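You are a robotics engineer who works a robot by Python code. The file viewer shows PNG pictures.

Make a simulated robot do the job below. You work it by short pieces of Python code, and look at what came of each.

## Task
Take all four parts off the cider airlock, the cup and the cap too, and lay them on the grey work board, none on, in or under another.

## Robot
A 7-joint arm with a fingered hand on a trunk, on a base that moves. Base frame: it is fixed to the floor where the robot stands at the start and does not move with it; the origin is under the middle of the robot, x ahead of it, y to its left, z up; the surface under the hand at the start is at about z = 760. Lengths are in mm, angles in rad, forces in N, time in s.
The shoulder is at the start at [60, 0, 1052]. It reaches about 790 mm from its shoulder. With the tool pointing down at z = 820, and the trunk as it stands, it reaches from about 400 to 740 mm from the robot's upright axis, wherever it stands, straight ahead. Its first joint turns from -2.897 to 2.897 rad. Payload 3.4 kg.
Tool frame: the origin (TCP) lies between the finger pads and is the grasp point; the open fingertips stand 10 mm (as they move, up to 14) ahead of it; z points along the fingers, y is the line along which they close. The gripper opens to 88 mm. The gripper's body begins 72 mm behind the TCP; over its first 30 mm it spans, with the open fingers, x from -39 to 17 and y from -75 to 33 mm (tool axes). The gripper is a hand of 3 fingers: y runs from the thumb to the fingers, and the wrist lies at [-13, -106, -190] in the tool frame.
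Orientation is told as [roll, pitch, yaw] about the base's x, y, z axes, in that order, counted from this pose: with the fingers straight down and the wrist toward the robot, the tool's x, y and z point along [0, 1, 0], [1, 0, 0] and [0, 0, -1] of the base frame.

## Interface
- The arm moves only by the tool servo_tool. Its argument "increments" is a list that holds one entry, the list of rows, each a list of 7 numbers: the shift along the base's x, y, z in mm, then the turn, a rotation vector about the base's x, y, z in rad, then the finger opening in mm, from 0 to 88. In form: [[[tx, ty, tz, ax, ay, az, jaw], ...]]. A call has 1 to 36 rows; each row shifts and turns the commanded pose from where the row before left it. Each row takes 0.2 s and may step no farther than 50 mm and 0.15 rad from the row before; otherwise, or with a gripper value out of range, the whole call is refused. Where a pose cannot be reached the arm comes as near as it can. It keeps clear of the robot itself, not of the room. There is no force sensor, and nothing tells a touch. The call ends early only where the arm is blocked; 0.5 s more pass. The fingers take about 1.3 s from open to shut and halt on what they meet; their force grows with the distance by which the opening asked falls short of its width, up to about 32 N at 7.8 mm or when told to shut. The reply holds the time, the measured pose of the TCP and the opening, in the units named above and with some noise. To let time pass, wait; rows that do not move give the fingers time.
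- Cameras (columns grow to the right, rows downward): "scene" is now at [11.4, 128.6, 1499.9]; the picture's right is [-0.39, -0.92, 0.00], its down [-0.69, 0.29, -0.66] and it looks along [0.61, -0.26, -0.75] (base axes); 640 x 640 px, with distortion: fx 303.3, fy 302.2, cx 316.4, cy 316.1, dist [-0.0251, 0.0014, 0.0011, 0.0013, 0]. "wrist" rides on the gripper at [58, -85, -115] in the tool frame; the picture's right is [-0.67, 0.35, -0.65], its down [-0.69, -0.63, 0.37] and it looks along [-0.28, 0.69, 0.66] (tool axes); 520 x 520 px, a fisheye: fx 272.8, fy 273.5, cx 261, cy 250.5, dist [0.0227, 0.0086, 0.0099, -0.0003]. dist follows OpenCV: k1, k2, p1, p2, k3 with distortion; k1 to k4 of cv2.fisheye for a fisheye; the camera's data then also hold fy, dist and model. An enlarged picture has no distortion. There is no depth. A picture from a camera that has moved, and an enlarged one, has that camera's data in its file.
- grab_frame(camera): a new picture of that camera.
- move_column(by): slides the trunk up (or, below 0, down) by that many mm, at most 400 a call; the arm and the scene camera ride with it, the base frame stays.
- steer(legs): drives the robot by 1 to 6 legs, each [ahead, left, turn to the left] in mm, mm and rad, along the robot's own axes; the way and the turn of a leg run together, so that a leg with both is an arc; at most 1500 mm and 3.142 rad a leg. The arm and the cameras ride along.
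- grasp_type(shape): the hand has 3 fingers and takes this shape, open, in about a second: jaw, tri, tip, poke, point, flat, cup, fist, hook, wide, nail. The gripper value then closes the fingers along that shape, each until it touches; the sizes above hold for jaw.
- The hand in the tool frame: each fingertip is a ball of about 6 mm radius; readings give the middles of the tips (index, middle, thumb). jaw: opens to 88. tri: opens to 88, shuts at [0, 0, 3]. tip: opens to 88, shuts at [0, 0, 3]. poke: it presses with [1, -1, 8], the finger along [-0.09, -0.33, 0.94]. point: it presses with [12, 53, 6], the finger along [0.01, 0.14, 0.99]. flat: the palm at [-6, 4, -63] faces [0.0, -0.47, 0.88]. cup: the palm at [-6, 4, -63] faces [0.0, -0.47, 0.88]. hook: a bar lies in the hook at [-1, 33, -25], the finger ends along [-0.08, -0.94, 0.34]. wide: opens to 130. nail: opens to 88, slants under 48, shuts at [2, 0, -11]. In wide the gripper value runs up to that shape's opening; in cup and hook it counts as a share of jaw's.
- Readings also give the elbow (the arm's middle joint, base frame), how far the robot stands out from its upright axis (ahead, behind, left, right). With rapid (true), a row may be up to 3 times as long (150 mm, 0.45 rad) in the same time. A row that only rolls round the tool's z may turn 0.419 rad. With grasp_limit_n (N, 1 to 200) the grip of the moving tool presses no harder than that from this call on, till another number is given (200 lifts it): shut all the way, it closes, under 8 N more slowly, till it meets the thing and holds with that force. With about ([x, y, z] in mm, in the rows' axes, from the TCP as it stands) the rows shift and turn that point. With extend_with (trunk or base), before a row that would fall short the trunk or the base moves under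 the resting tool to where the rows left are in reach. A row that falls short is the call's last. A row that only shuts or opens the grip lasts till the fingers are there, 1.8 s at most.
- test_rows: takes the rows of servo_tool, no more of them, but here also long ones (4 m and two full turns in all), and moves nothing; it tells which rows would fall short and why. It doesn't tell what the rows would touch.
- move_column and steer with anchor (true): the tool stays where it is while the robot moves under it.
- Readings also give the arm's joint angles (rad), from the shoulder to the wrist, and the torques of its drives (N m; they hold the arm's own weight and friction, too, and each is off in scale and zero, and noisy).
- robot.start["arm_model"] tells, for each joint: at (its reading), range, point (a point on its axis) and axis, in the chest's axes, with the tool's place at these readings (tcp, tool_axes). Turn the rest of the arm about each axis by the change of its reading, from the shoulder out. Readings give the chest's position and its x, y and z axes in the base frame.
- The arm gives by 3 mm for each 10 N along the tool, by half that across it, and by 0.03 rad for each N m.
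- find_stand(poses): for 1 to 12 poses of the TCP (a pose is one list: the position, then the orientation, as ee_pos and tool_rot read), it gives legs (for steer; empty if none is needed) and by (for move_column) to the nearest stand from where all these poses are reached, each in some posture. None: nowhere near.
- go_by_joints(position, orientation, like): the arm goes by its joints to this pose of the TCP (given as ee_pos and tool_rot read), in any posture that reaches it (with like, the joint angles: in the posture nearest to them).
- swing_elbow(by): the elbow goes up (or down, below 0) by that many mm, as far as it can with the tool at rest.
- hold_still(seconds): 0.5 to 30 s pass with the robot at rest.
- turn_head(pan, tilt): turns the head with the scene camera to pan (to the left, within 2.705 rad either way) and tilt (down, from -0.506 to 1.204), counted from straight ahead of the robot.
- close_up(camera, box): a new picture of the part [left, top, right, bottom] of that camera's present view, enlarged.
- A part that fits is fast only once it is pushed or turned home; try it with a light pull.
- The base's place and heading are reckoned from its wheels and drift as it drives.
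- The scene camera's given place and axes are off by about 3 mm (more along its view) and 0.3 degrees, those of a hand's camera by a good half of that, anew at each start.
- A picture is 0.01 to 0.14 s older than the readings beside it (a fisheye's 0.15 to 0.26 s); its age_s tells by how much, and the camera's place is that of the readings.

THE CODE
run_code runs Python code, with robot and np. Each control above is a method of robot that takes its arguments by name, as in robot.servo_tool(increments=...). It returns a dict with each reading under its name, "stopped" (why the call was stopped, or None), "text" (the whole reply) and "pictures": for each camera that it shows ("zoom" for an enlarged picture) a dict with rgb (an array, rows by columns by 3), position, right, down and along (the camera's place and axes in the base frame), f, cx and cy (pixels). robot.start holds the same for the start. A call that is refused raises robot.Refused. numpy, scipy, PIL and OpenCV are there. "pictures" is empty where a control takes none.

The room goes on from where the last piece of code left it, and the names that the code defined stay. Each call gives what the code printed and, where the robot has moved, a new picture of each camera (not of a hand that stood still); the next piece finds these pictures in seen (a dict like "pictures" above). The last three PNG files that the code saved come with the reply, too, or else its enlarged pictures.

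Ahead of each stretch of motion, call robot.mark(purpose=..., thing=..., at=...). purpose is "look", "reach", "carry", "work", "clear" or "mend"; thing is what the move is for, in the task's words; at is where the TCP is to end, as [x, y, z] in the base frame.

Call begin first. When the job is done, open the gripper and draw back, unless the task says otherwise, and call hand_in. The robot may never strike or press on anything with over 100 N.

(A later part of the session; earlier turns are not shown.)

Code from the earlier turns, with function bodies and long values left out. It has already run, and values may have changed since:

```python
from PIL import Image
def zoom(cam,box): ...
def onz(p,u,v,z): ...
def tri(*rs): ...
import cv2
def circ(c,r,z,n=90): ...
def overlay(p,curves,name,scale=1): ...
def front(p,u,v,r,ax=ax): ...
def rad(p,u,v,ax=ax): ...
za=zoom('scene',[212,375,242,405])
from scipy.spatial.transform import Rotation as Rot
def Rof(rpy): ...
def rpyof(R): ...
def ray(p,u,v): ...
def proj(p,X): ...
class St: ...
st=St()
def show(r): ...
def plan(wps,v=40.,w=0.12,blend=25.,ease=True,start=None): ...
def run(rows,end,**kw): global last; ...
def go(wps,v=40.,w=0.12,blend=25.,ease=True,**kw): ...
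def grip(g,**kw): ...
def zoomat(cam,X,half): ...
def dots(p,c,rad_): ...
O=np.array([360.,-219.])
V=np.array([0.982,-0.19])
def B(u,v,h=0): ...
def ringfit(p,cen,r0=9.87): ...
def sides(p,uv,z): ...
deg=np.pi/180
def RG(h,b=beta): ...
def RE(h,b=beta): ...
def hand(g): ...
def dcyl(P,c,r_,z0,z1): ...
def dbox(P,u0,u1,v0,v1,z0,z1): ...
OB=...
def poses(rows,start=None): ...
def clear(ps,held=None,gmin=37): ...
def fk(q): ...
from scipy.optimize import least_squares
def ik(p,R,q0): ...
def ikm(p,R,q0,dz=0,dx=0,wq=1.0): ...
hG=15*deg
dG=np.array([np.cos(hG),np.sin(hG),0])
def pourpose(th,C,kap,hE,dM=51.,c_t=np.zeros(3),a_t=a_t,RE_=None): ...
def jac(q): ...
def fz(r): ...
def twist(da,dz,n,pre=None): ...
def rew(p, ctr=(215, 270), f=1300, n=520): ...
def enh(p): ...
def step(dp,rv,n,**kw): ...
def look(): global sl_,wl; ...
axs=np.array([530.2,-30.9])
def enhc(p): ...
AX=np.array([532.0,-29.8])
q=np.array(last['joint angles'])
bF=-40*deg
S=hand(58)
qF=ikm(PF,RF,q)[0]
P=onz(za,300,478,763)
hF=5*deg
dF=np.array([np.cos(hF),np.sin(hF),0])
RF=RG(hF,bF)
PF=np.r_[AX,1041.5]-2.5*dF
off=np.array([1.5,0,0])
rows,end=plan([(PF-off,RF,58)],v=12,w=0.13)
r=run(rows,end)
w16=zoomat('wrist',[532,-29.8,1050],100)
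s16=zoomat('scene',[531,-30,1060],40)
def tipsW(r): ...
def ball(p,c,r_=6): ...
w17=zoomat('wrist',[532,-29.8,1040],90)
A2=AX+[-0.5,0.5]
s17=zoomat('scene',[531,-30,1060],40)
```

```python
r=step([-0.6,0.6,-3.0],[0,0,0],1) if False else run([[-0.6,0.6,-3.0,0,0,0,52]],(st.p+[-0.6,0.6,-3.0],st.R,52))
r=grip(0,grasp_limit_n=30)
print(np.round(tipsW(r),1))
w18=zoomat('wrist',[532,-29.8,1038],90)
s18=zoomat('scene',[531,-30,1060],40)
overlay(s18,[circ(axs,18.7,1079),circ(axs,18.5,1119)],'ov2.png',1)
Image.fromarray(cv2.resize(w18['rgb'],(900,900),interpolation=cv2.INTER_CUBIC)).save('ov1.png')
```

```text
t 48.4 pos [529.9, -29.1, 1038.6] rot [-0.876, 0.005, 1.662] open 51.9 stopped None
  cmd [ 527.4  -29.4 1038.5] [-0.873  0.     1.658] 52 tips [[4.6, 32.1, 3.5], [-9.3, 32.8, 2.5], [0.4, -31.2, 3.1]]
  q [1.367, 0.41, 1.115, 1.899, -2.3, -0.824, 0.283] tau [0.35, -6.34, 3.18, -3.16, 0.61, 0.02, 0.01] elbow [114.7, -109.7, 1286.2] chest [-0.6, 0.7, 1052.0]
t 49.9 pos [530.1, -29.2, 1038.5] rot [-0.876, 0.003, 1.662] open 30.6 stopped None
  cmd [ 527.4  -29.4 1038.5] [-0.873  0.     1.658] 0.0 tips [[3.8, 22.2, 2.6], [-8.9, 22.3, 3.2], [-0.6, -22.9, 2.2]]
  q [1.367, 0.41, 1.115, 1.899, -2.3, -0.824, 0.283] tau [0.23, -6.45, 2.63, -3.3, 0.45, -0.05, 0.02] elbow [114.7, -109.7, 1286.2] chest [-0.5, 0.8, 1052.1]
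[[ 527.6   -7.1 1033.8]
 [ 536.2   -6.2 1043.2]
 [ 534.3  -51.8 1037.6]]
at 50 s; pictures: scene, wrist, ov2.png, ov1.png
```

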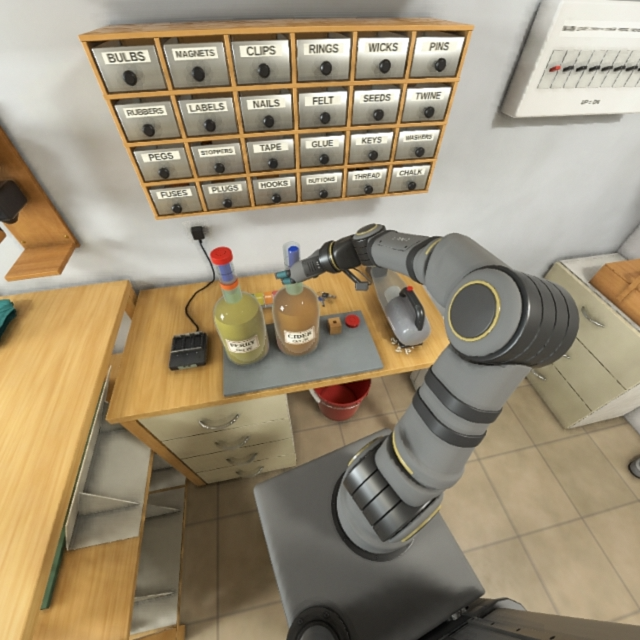

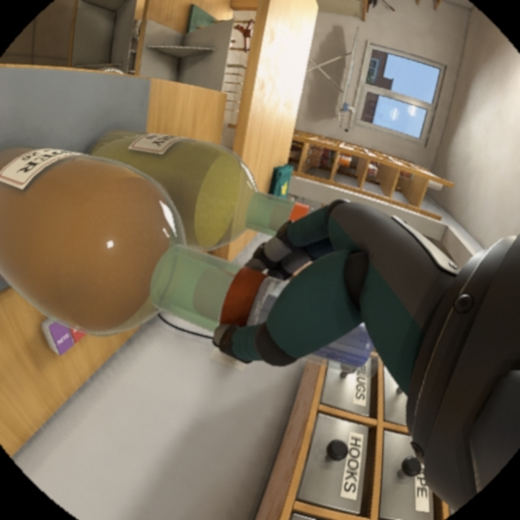

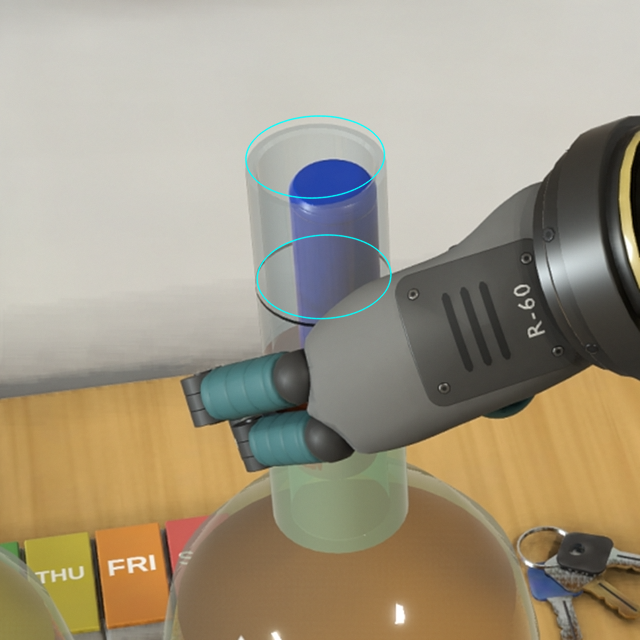

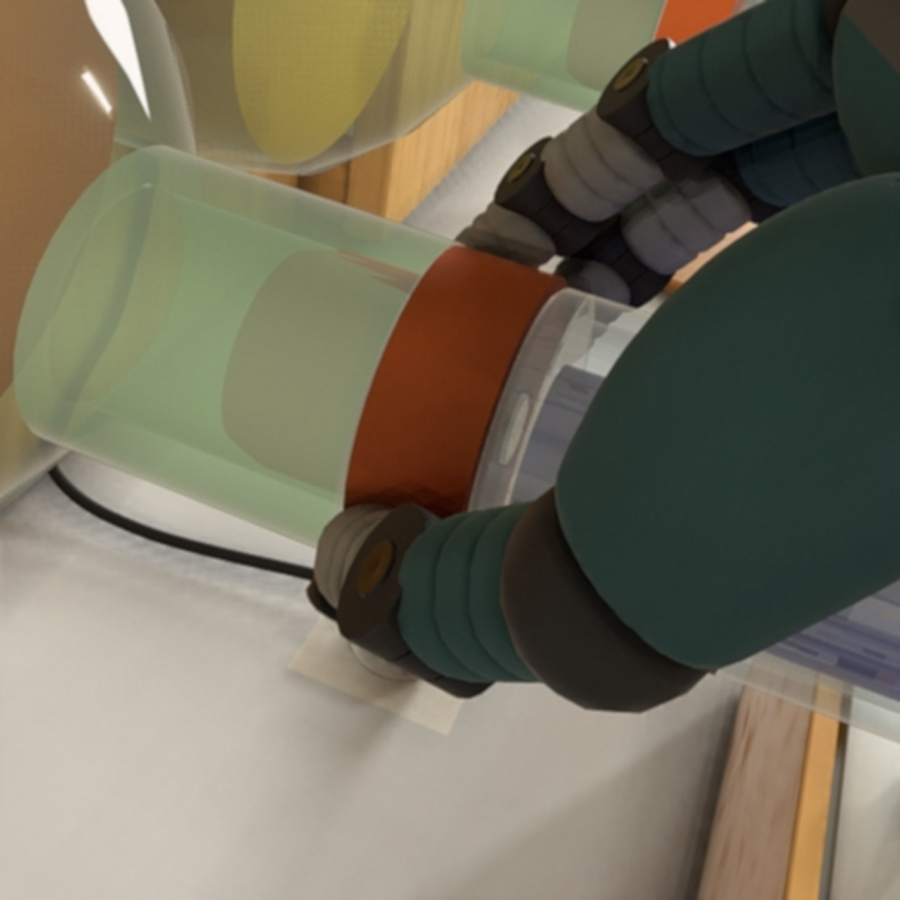

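```python
robot.mark(purpose='work',thing='bung of the cider airlock',at=[530,-29,1072])
r=run([[0,0,d,0,0,0,0] for d in (2,3,5,8,10,6)],(st.p+[0,0,34],st.R,0))
print(np.round(tipsW(r),1))
w19=zoomat('wrist',[532,-29.8,1066],90)
s19=zoomat('scene',[531,-30,1085],45)
Image.fromarray(s19['rgb']).save('ov2.png')
Image.fromarray(cv2.resize(w19['rgb'],(900,900),interpolation=cv2.INTER_CUBIC)).save('ov1.png')
```

```text
t 51.6 pos [529.3, -30.0, 1071.5] rot [-0.876, 0.005, 1.661] open 25.9 stopped None
  cmd [ 527.4  -29.4 1072.5] [-0.873  0.     1.658] 0 tips [[8.1, 21.0, 2.6], [-9.9, 20.1, 3.0], [0.0, -21.7, 2.1]]
  q [1.407, 0.34, 1.155, 1.838, -2.302, -0.904, 0.37] tau [-0.26, -6.72, 2.22, -3.88, 0.6, -0.1, 0.06] elbow [106.4, -92.7, 1292.3] chest [-0.9, 0.1, 1051.0]
[[ 524.2   -9.4 1063.5]
 [ 536.1   -9.2 1077.1]
 [ 532.9  -51.5 1070.3]]
at 52 s; pictures: scene, wrist, ov2.png, ov1.png
```

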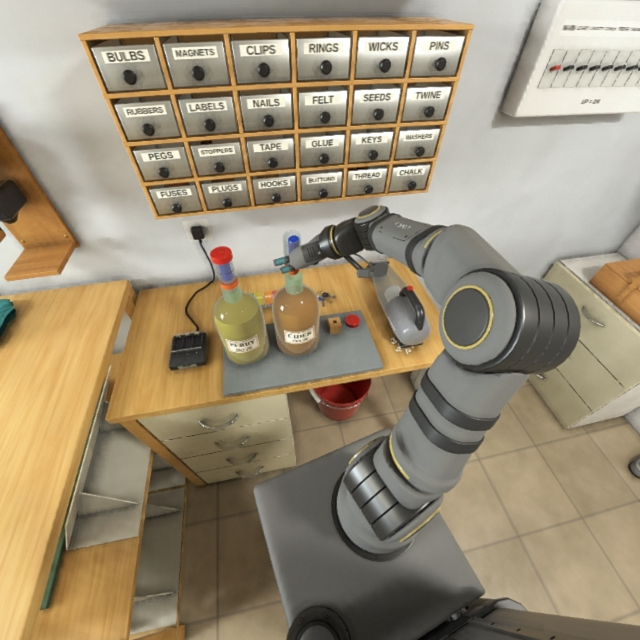

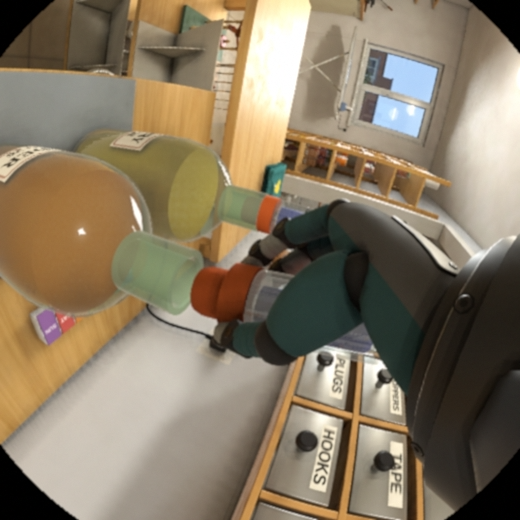

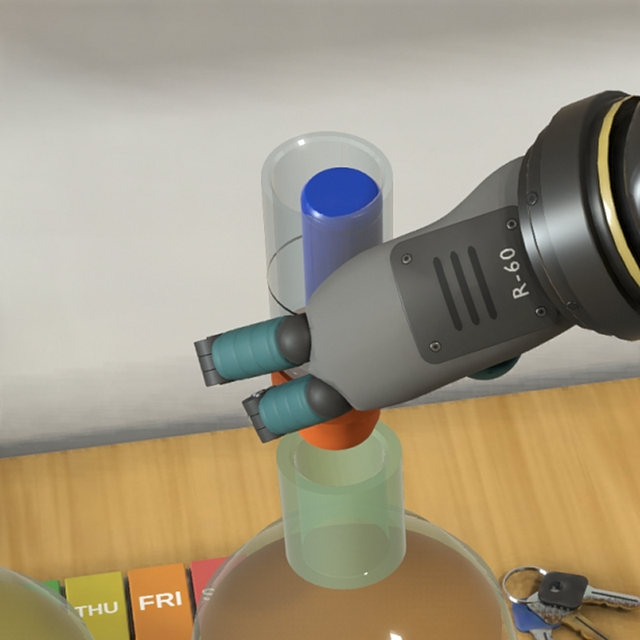

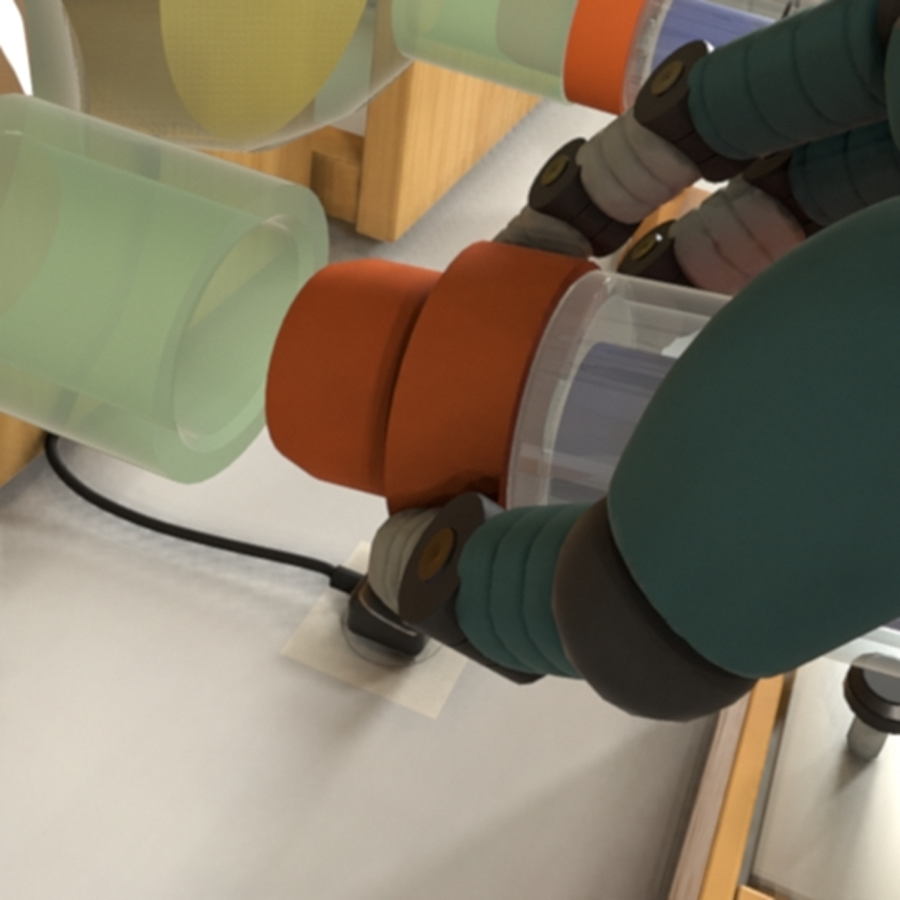

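```python
def circ3(c,a,r_,n=180):
    a=a/np.linalg.norm(a);e1=np.cross(a,[1,0,0.]);e1/=np.linalg.norm(e1);e2=np.cross(a,e1);t=np.linspace(0,2*np.pi,n)
    return c+r_*(np.outer(np.cos(t),e1)+np.outer(np.sin(t),e2))
def dcurve(uv,pts):
    A=uv[:-1];Dv=uv[1:]-A;out=[]
    for p in pts:
        t=np.clip(((p-A)*Dv).sum(1)/(Dv*Dv).sum(1),0,1); out.append(np.linalg.norm(A+t[:,None]*Dv-p,axis=1).min())
    return np.array(out)
def fitpose(obs,c0,a0=(0,0),up=1):
    def f(x):
        a=np.array([x[3],x[4],up]);a=a/np.linalg.norm(a);res=[]
        for p,dl,s,r_,pts,wt in obs: res.append(wt*dcurve(proj(p,circ3(x[:3]+dl+a*s,a,r_)),np.array(pts,float)))
        return np.concatenate(res)
    s=least_squares(f,np.r_[c0,a0],x_scale=[1,1,1,.02,.02]); a=np.array([s.x[3],s.x[4],up]); return s.x[:3],a/np.linalg.norm(a),np.abs(s.fun).max()
k=520/900
rim17=[(249,166),(262,139),(290,126),(320,122),(355,128),(378,143),(387,162)]
c17=fitpose([(s17,0,85,18.5,rim17,1)],[531.5,-29.3,1029.7])  # only for a look
ctr=lambda p,pts:least_squares(lambda x:dcurve(proj(p,circ3(np.r_[x,1114.7],np.array([0,0,1.]),18.5)),np.array(pts,float)),[531,-30]).x
dl=np.r_[ctr(s17,rim17)-[531.5,-29.3],0]; print('scene offset',dl)
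obs=[(w19,0,0,19.7,np.array([(482,242),(440,275),(412,330),(393,390),(385,450),(389,510)])*k,1),
     (w19,0,15,19.7,np.array([(596,262),(560,290),(535,335),(515,410),(506,480)])*k,1),
     (s19,dl,85,18.5,[(262,176),(273,149),(298,136),(326,132),(360,138),(383,153),(392,172)],1)]
c,a,e=fitpose(obs,[531,-29.5,1063]); print(c,a,e)
Rm=Rof(r['tool_rot']);pm=np.array(r['ee_pos'])
c_t=Rm.T@(c-pm);a_b=Rm.T@a;print('tool',c_t,a_b)
overlay(w19,[circ3(c,a,19.7),circ3(c+15*a,a,19.7),circ3(c-20*a,a,13),circ3(c-14*a,a,15)],'ov1.png',2)
overlay(s19,[circ3(c+dl+85*a,a,18.5),circ3(c+dl+45*a,a,18.7),circ3(c+dl-20*a,a,13)],'ov2.png',1)
```

```text
scene offset [ 1.47661698 -3.03319901  0.        ]
[ 531.22709463  -27.75774875 1062.46278225] [-0.14974178  0.00252041  0.98872193] 1.8808282375086198
tool [5.57616731 2.10469995 7.40873035] [-0.66423853  0.01105533 -0.74743893]
at 52 s; pictures: ov1.png, ov2.png
```

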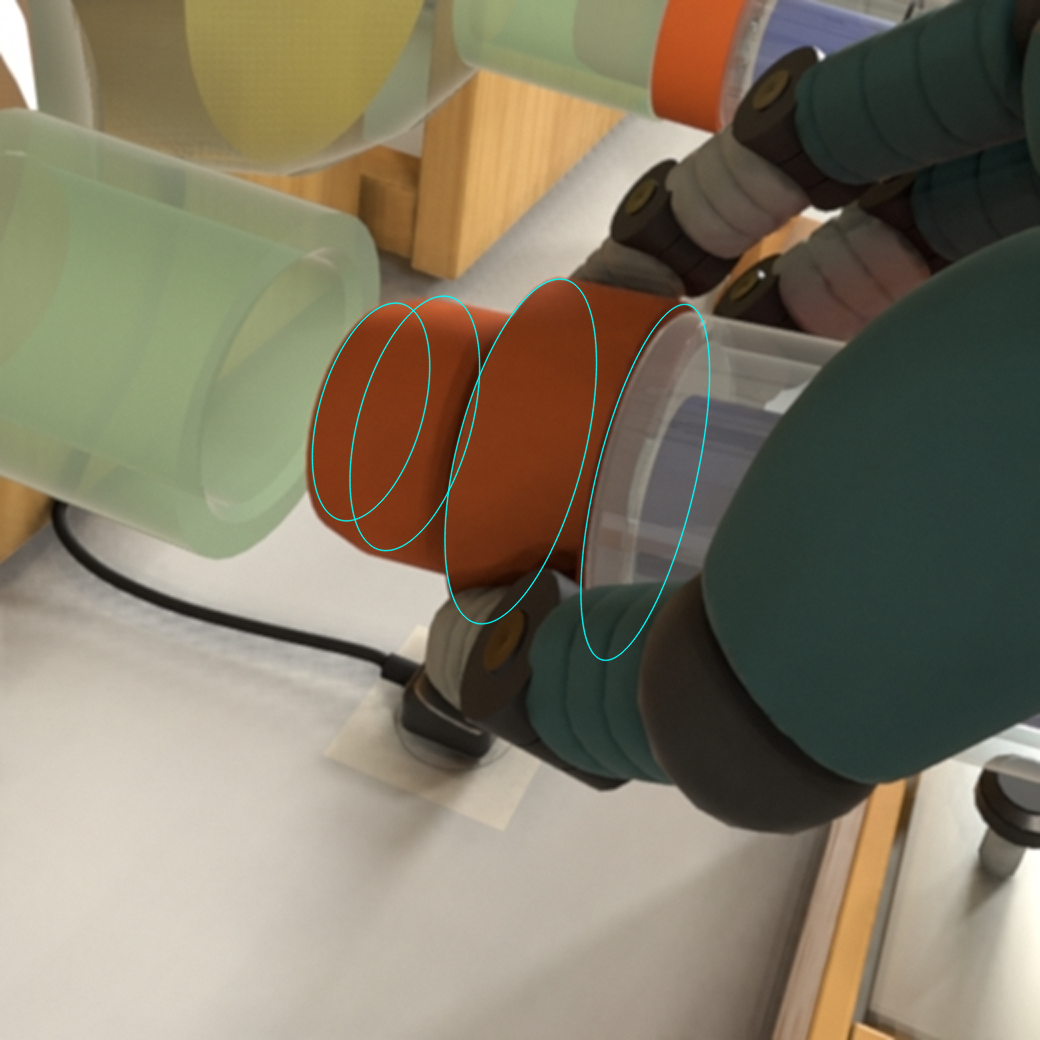

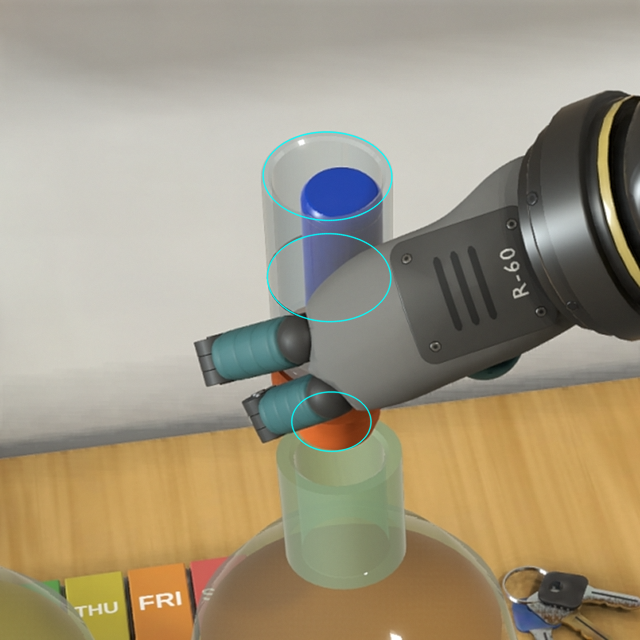

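```python
def upright(R,a_t,up=1):
    a=R@a_t; z=np.array([0,0,up*1.]); v=np.cross(a,z); s=np.linalg.norm(v)
    return Rot.from_rotvec(v/s*np.arctan2(s,a@z)).as_matrix()@R
Rp=upright(RG(8*deg,bF),a_b)
tip_t=c_t-23*a_b
Ppress=B(290,36,0)-Rp@tip_t-[2,0,0]
print(Ppress,rpyof(Rp))
heldU=np.array([[*(c_t+a_b*s),r_] for s,r_ in [(-8,15),(8,20),(30,18.5),(50,18.5),(68,18.5)]])
wp=[(st.p+[-25,15,8],None,0),(np.r_[Ppress[:2]+[-5,0],1050],Rp,0),(Ppress+[-3,0,90],Rp,0),(Ppress+[0,0,12],Rp,0)]
rows,end=plan(wp,v=36,w=0.12,blend=45)
print(len(rows),clear(poses(rows),heldU,30))
q=np.array(last['joint angles'])
for p,R,g in poses(rows)[1::4]:
    q,e,m=ikm(p,R,q); print(p.round(),q.round(2),round(e,2),round(m,2))
print(robot.test_rows(increments=[rows+[[0,0,-25,0,0,0,0]]])['text'])
```

```text
[448.01123248  56.65023847 807.21821052] [-0.726529   -0.01105555  1.70961341]
12 {'cider': (-5.6, 0.0, 21), 'perry': (41.4, 11.5, 22), 'block': (157.7, 11.5, 13), 'board': (12.0, 11.5, 21), 'table': (24.0, 11.5, 21), 'vac': (177.4, 11.5, 18), 'cab': (222.8, 0.0, 22), 'body': (-27.1, 0.0, 22)}
[ 516.  -22. 1076.] [ 1.5   0.24  1.21  1.91 -2.21 -0.94  0.33] 0.0 0.66
[ 470.   25. 1064.] [ 1.43 -0.14  1.06  2.1  -1.92 -1.16  0.25] 0.01 0.47
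[ 445.   55. 1022.] [ 1.38 -0.18  1.09  2.24 -1.86 -1.12  0.21] 0.0 0.33
[444.  57. 954.] [ 1.25  0.16  1.05  2.32 -1.93 -0.79  0.03] 0.01 0.25
[446.  57. 884.] [ 1.12  0.5   0.93  2.33 -1.92 -0.53 -0.23] 0.01 0.24
[448.  57. 828.] [ 1.07  0.78  0.86  2.28 -1.87 -0.38 -0.47] 0.01 0.28
every row is in reach
fingertips at the last pose, as now bent (base frame): [[443.0, 76.0, 786.0], [457.0, 77.0, 798.0], [454.0, 34.0, 791.0]]
at 52 s; pictures: scene, wrist
```

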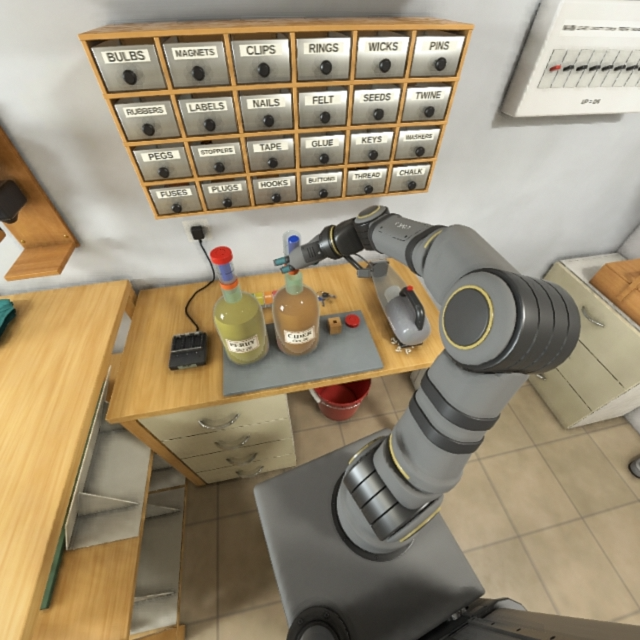

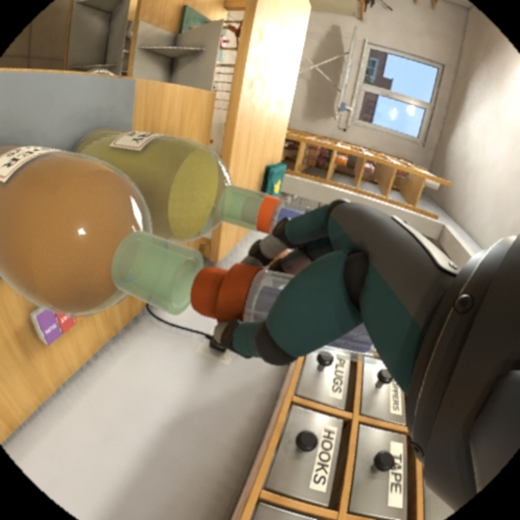

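```python
OB.pop('body'); OB['cider']=lambda P:np.minimum(dcyl(P,AX,63,775,965),np.minimum(dcyl(P,AX,45,775,990),dcyl(P,AX,21,775,1032)))
print(clear(poses(rows),heldU,30))
robot.mark(purpose='carry',thing='bung and body of the cider airlock',at=[float(x) for x in Ppress.round()])
r=run(rows,end)
def unit(r):
    Rm=Rof(r['tool_rot']);pm=np.array(r['ee_pos']); return pm+Rm@c_t,Rm@a_b
c,a=unit(r); print(c,a)
w20=zoomat('wrist',c-5*a,90)
s20=zoomat('scene',c+30*a,30)
overlay(w20,[circ3(c,a,19.7),circ3(c+15*a,a,19.7),circ3(c-20*a,a,13)],'ov1.png',2)
overlay(s20,[circ3(c+dl+85*a,a,18.5),circ3(c+dl-20*a,a,13)],'ov2.png',1)
```

```text
{'cider': (10.4, 0.0, 21), 'perry': (41.4, 11.5, 22), 'block': (157.7, 11.5, 13), 'board': (12.0, 11.5, 21), 'table': (24.0, 11.5, 21), 'vac': (177.4, 11.5, 18), 'cab': (222.8, 0.0, 22)}
t 55.3 pos [450.3, 54.9, 819.0] rot [-0.725, -0.009, 1.708] open 25.1 stopped None
  cmd [448.   56.7 819.2] [-0.727 -0.011  1.71 ] 0 tips [[7.6, 20.2, 2.9], [-8.4, 19.8, 2.5], [2.2, -23.6, 2.0]]
  q [2.416, -0.935, 2.18, 2.262, -1.108, -1.466, -0.387] tau [0.21, 10.65, -5.33, -1.31, 0.33, -0.54, 0.03] elbow [244.7, 124.3, 1191.6] chest [-0.7, 0.6, 1051.5]
[450.73305299  57.16834967 809.77613183] [0.00123339 0.00224536 0.99999672]
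at 55 s; pictures: scene, wrist, ov1.png, ov2.png
```

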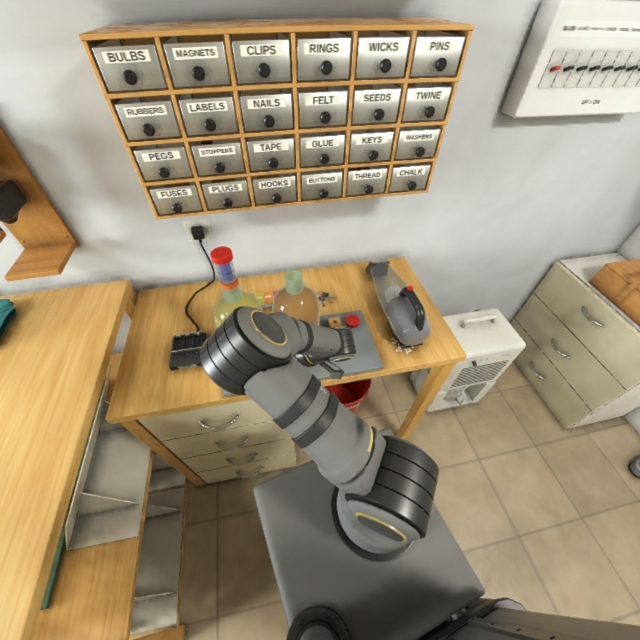

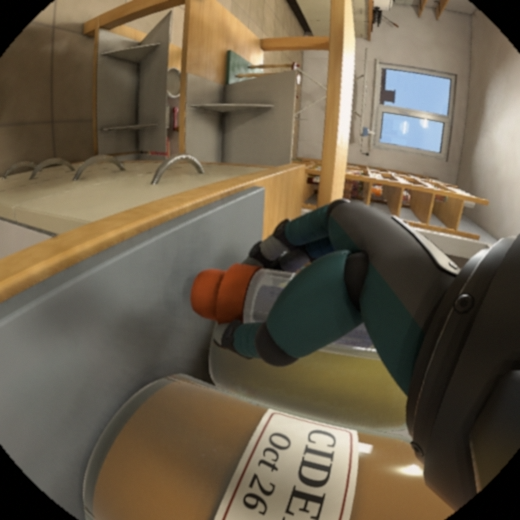

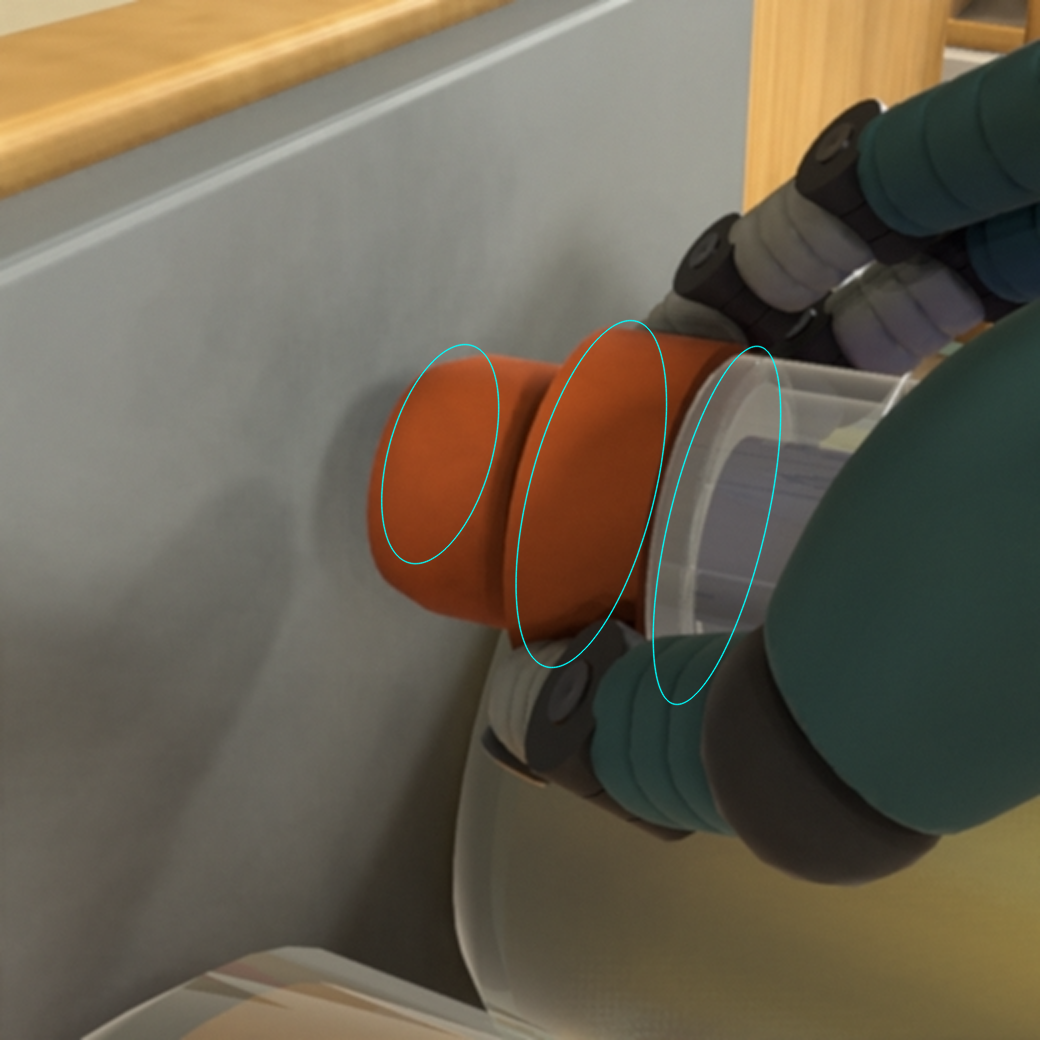

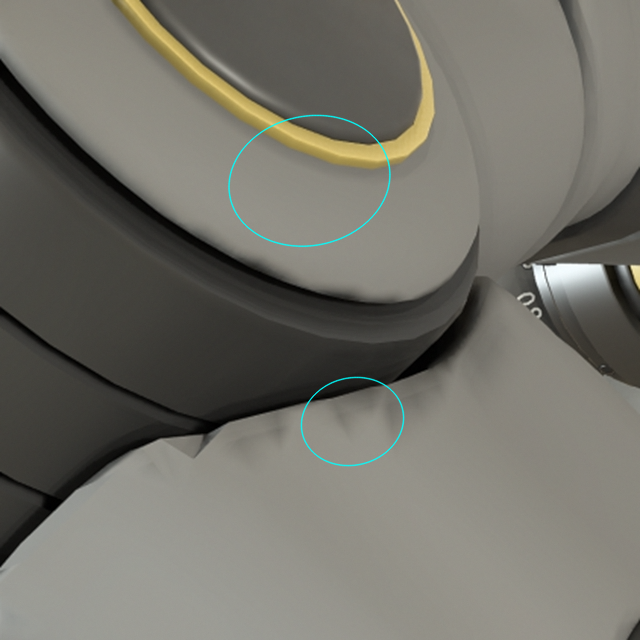

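```python
def fitw(p,pb,ft,plug,c0,sil=None):
    obs=[(p,0,0,19.7,np.array(pb)*.5,1),(p,0,15,19.7,np.array(ft)*.5,1),(p,0,-20.4,13.2,np.array(plug)*.5,1)]
    return fitpose(obs,c0)
print('check on w19',fitw(w19,[(557,279),(508,318),(476,381),(454,450),(445,520),(449,589)],[(689,303),(647,335),(618,387),(595,474),(585,555)],[(372,310),(340,345),(315,400),(306,460),(315,510)],[531,-28,1062]))
c,a,e=fitw(w20,[(600,328),(570,350),(540,405),(515,480),(505,550),(510,630)],[(738,344),(706,375),(677,430),(653,510),(643,580)],[(440,365),(400,405),(375,460),(368,520),(382,578)],c)
print(c,a,e)
overlay(w20,[circ3(c,a,19.7),circ3(c+15*a,a,19.7),circ3(c-20.4*a,a,13.2)]+[circ3(c+s*a,a,18.5) for s in (25,35,75,85)],'ov1.png',2)
W20=seen['wrist']
overlay(W20,[circ3(c+s*a,a,18.5) for s in (15,65,75,85)]+[np.array([B(u,0) for u in np.linspace(150,438,30)]+[B(438,v) for v in np.linspace(0,100,10)])],'ov2.png',2)
```

```text
check on w19 (array([ 530.14878731,  -29.13599911, 1063.24112229]), array([-0.17518656,  0.00872711,  0.98449657]), np.float64(1.407480306187404))
[447.83371662  52.12284354 812.42337659] [-0.107985   -0.01380578  0.99405666] 1.483894913822332
at 55 s; pictures: ov1.png, ov2.png
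```

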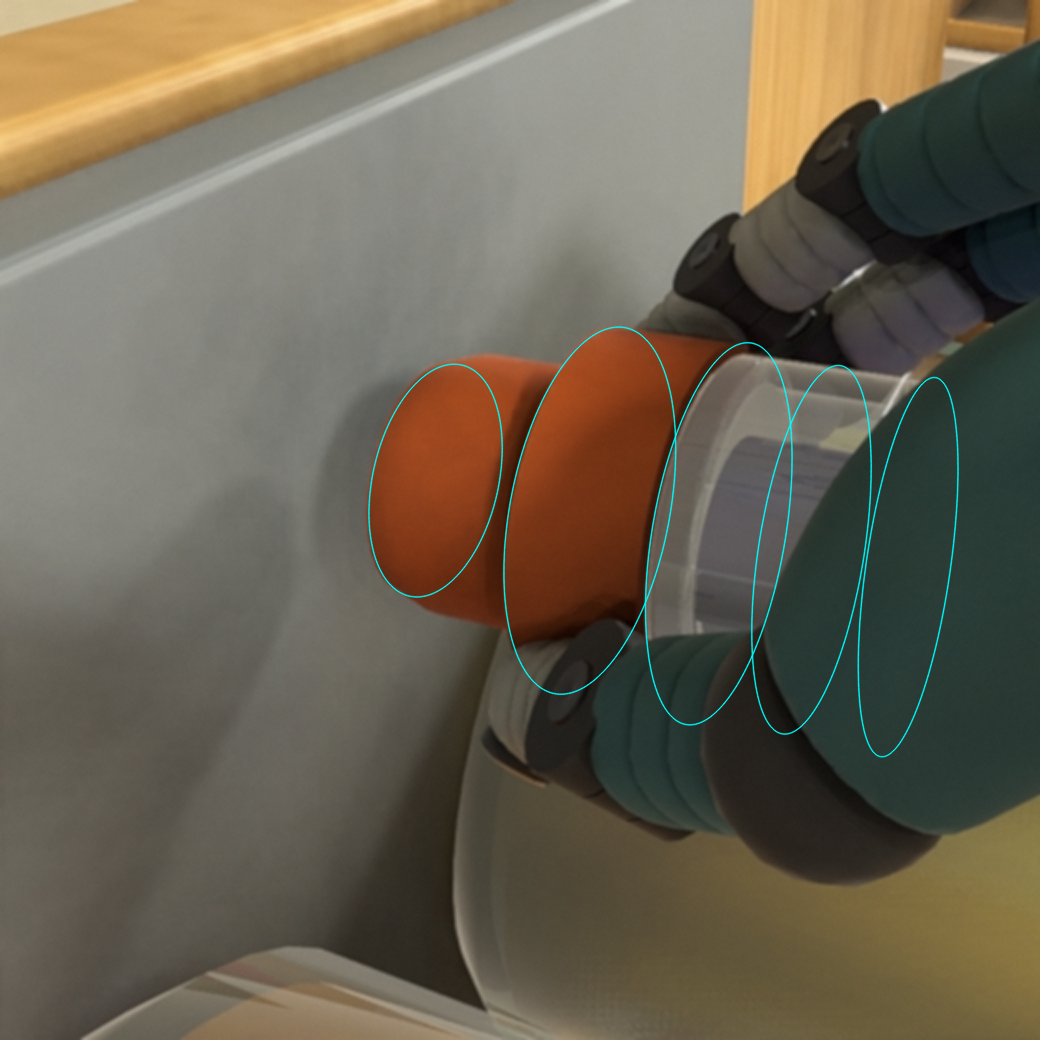

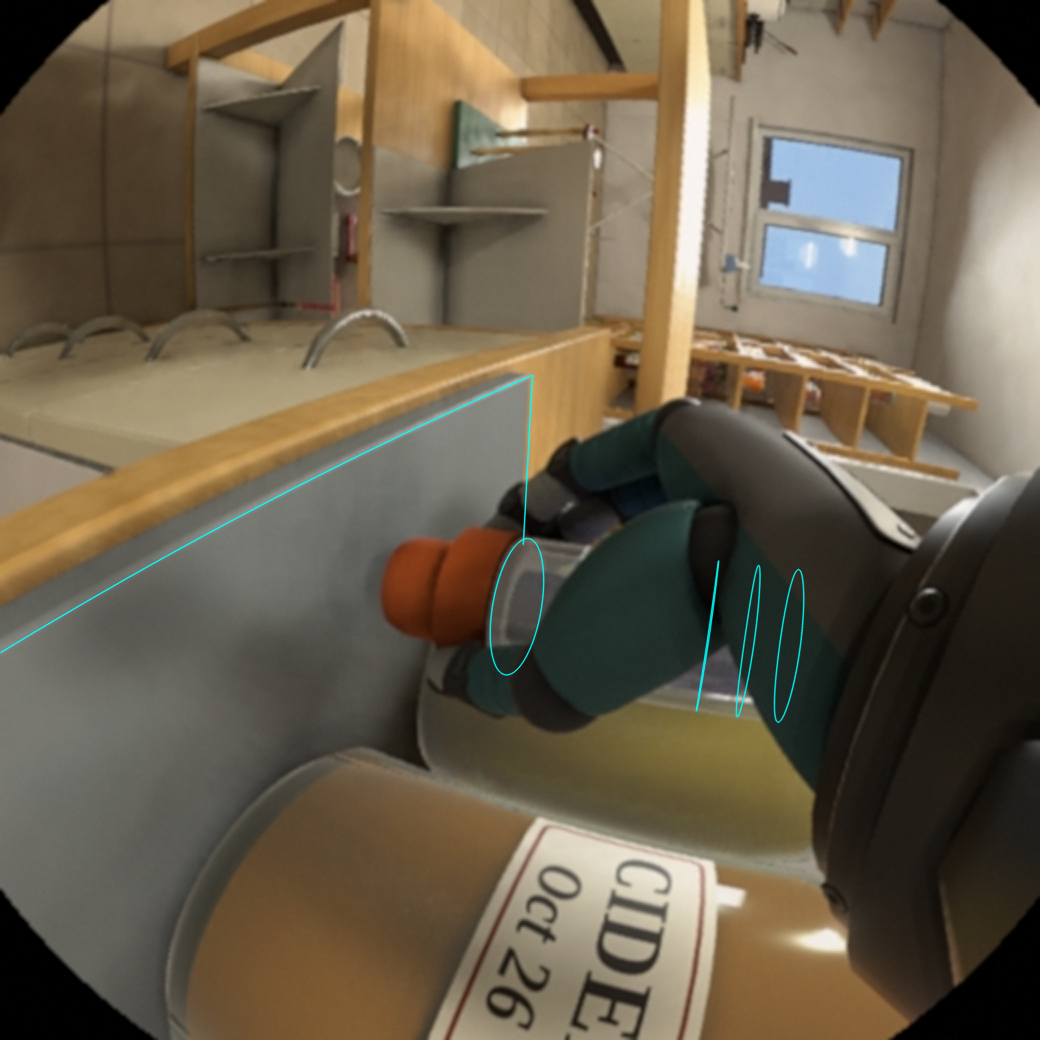

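```python
robot.mark(purpose='work',thing='stem of the cider airlock body',at=[450,57,797])
r=step([0,1,-9],[0.0,0.09,0],3)
tauN=np.array(r['joint torques'])
w21=zoomat('wrist',[450,57,795],90)
r=step([0,0,-6],[0,0,0],3)
w22=zoomat('wrist',[450,57,795],90)
Image.fromarray(np.hstack([w21['rgb'],w22['rgb']])).resize((1560,780),Image.BICUBIC).save('ov1.png')
```

```text
t 56.3 pos [451.8, 58.4, 810.1] rot [-0.641, -0.021, 1.707] open 25.0 stopped None
  cmd [448.   57.7 810.2] [-0.637 -0.023  1.708] 0 tips [[7.6, 20.2, 2.9], [-9.0, 18.9, 2.6], [2.0, -23.5, 1.7]]
  q [2.423, -0.958, 2.183, 2.208, -1.164, -1.447, -0.283] tau [0.03, 10.53, -5.58, -1.36, 0.29, -0.41, 0.06] elbow [244.9, 127.3, 1184.1] chest [-0.3, 0.2, 1051.1]
[-10.03 -13.48  43.52  -2.83   2.22   0.16]
t 57.5 pos [450.0, 57.1, 805.5] rot [-0.638, -0.023, 1.709] open 25.0 stopped None
  cmd [448.   57.7 804.2] [-0.637 -0.023  1.708] 0 tips [[7.6, 20.2, 2.9], [-9.1, 21.2, 2.9], [1.0, -22.6, 1.6]]
  q [2.409, -1.009, 2.169, 2.199, -1.131, -1.482, -0.279] tau [-0.2, 9.39, -5.15, -0.87, 0.12, -0.06, 0.1] elbow [250.2, 132.9, 1174.3] chest [-0.6, 0.2, 1051.4]
[-0.03  0.11 -3.    0.01 -0.07 -0.08]
at 57 s; pictures: scene, wrist, ov1.png
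```

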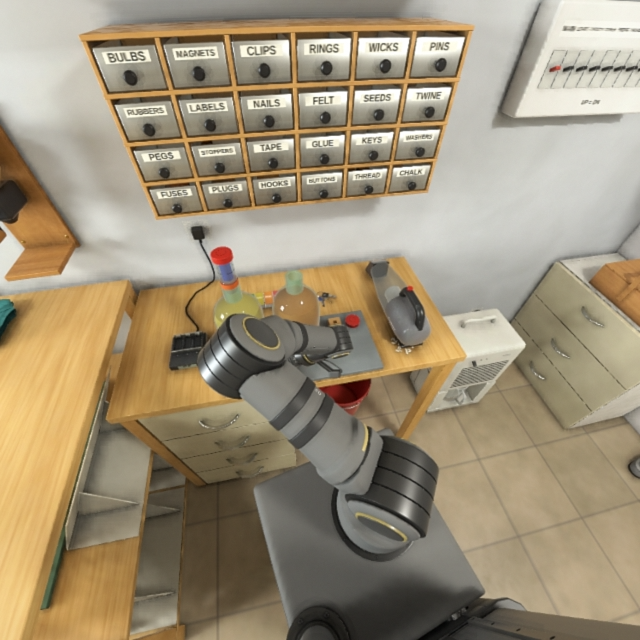

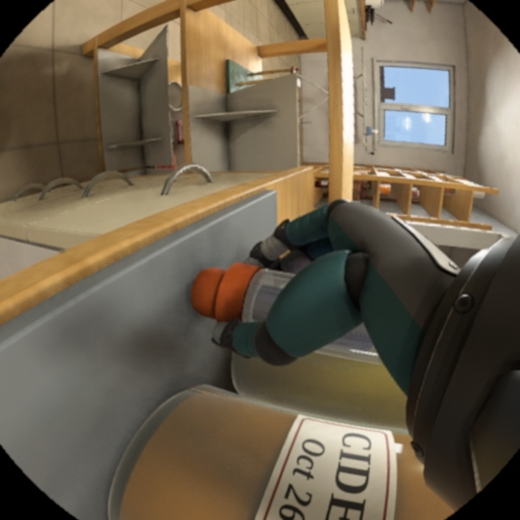

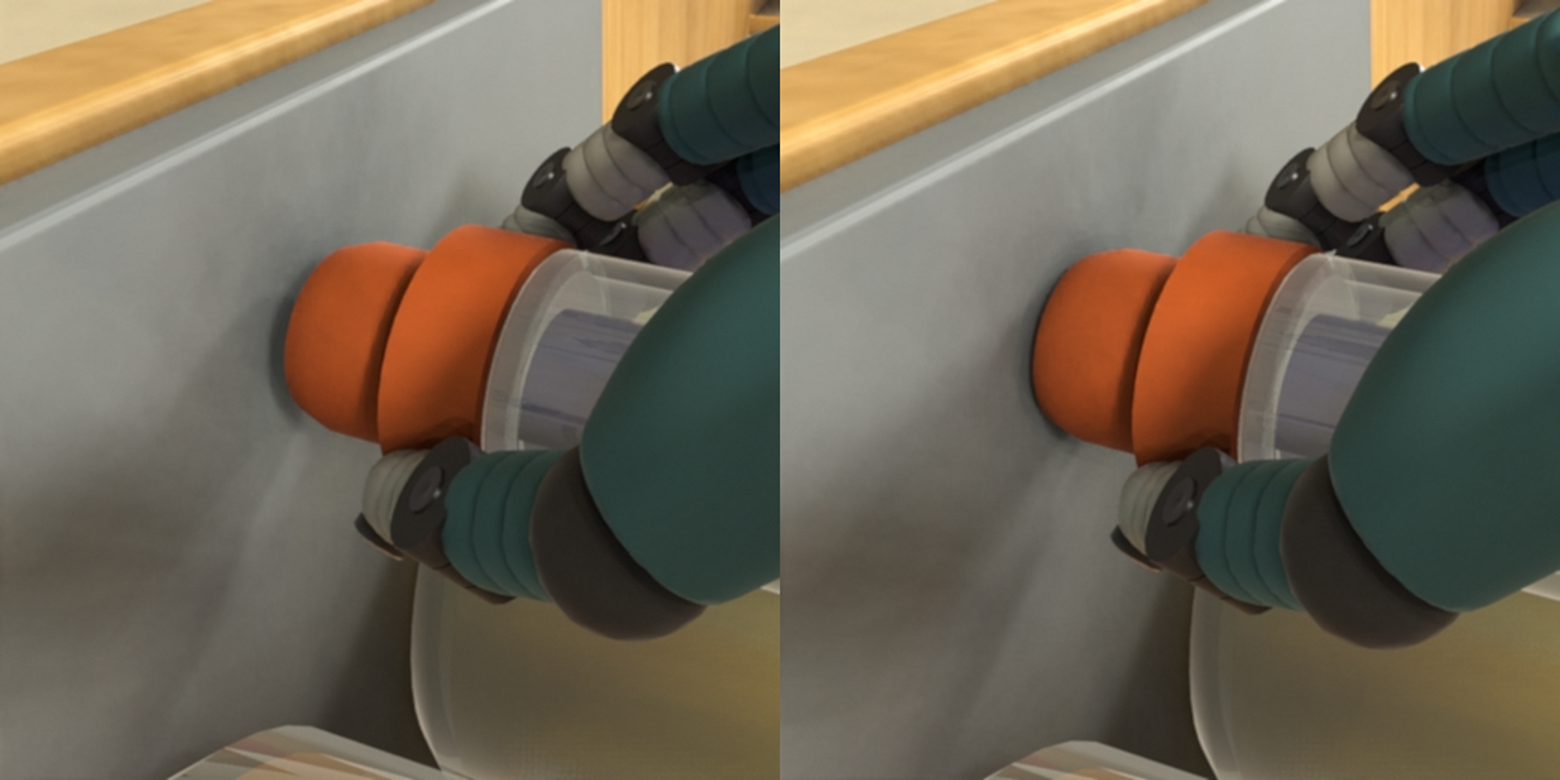

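```python
ims=[]
for k in range(2):
    r=step([0,0,-3],[0,0,0],2)
    ims.append(zoomat('wrist',[450,57,795],60)['rgb'])
Image.fromarray(np.hstack(ims)).resize((1560,780),Image.BICUBIC).save('ov1.png')
```

```text
t 58.1 pos [450.2, 56.5, 803.5] rot [-0.642, -0.024, 1.707] open 25.1 stopped None
  cmd [448.   57.7 801.2] [-0.637 -0.023  1.708] 0 tips [[7.6, 20.2, 2.9], [-9.1, 21.2, 2.9], [-0.7, -21.8, 1.9]]
  q [2.407, -1.012, 2.171, 2.199, -1.122, -1.485, -0.283] tau [0.06, 7.09, -3.49, -0.45, -0.3, 0.63, 0.13] elbow [251.1, 134.9, 1176.4] chest [0.0, 0.6, 1051.7]
[  1.24   0.67 -10.43   0.12  -0.11  -0.02]
t 59.0 pos [450.1, 57.7, 801.2] rot [-0.643, -0.02, 1.71] open 25.8 stopped None
  cmd [448.   57.7 798.2] [-0.637 -0.023  1.708] 0 tips [[1.8, 21.4, 3.1], [-10.0, 20.0, 3.2], [-1.3, -22.8, 1.9]]
  q [2.412, -1.021, 2.178, 2.199, -1.115, -1.485, -0.291] tau [-0.13, 7.04, -3.52, -0.11, -0.23, 0.88, 0.13] elbow [250.2, 133.2, 1174.8] chest [-0.3, 0.6, 1051.7]
[  1.12   0.46 -11.36   0.07  -0.22  -0.16]
at 59 s; pictures: scene, wrist, ov1.png
```

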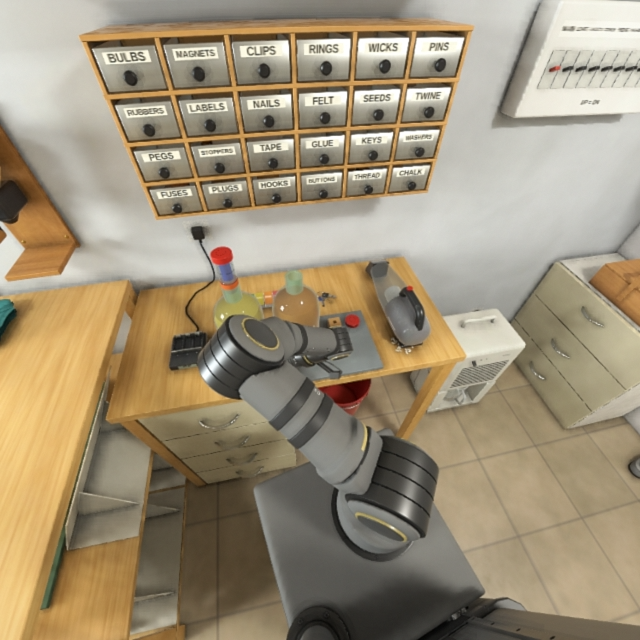

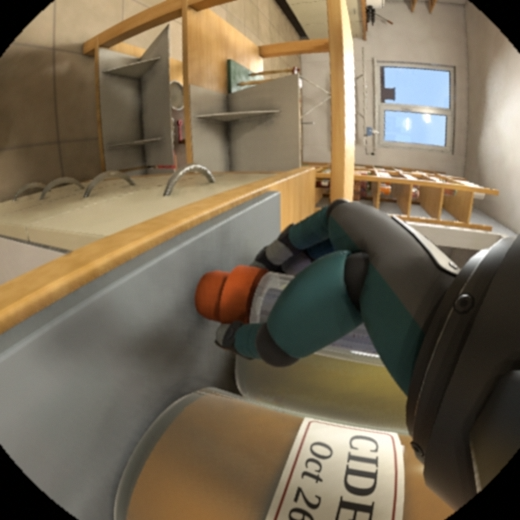

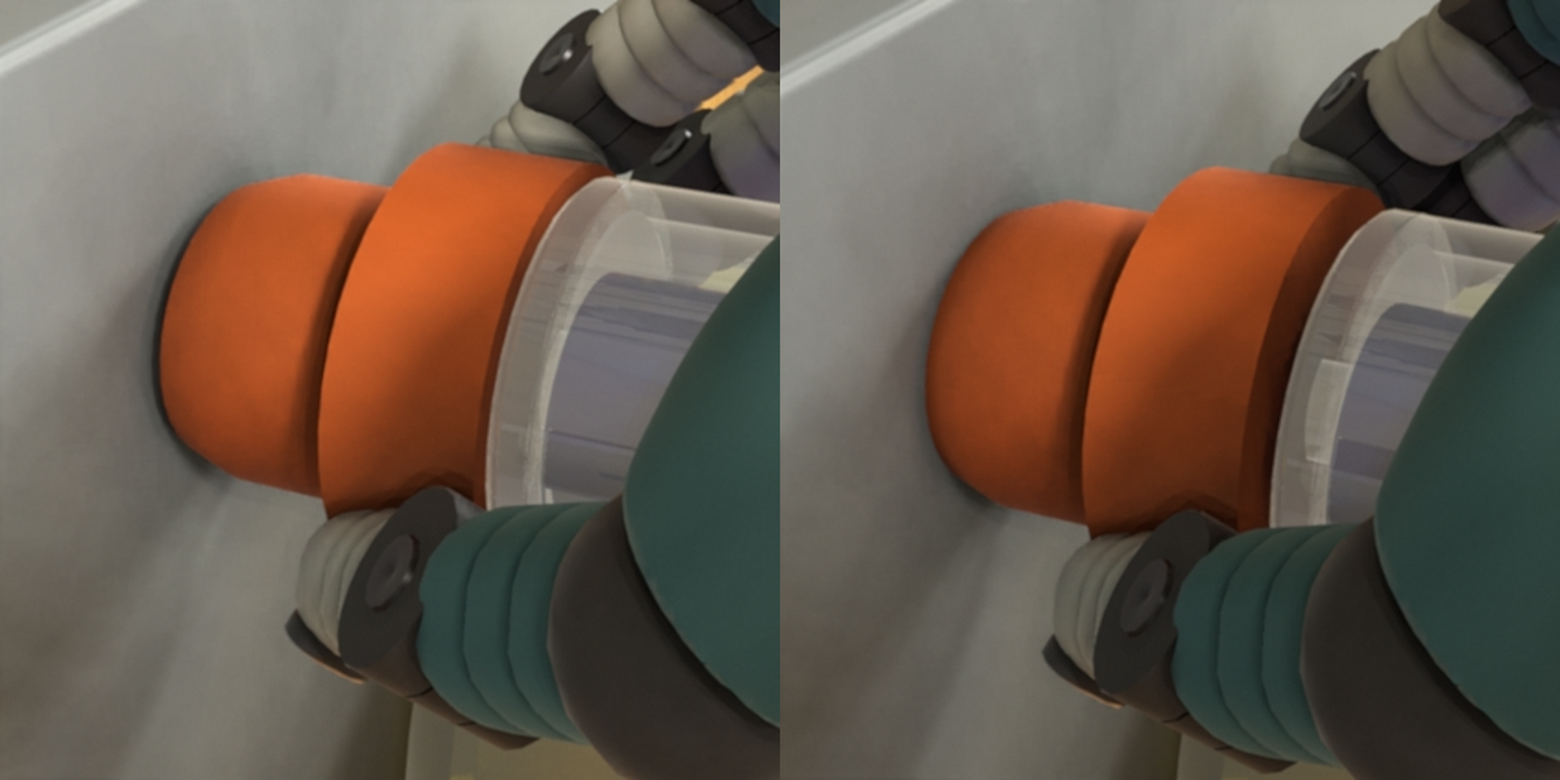

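```python
r=step([0,0,4],[0,0,0],2)
w23=zoomat('wrist',[450,57,805],90)
Image.fromarray(cv2.resize(w23['rgb'],(1040,1040),interpolation=cv2.INTER_CUBIC)).save('ov1.png')
c=np.array([451,57,795.5]);a=np.array([0,0,1.])
overlay(w23,[circ3(c,a,19.7),circ3(c+15*a,a,19.7),circ3(c-20.4*a,a,13.2)]+[circ3(c+s*a,a,18.5) for s in (17.3,35)],'ov2.png',2)
```

```text
t 60.0 pos [450.4, 55.3, 801.7] rot [-0.642, -0.018, 1.706] open 25.5 stopped None
  cmd [448.   57.7 802.2] [-0.637 -0.023  1.708] 0 tips [[1.8, 21.4, 3.1], [-10.0, 20.0, 3.2], [0.4, -23.4, 1.8]]
  q [2.407, -1.018, 2.173, 2.199, -1.121, -1.484, -0.284] tau [-0.13, 10.31, -4.66, -0.94, -0.06, -0.2, 0.15] elbow [251.0, 133.4, 1175.1] chest [0.4, 0.5, 1051.5]
[-0.47  0.67 -2.33 -0.04  0.06 -0.03]
at 60 s; pictures: scene, wrist, ov1.png, ov2.png
```

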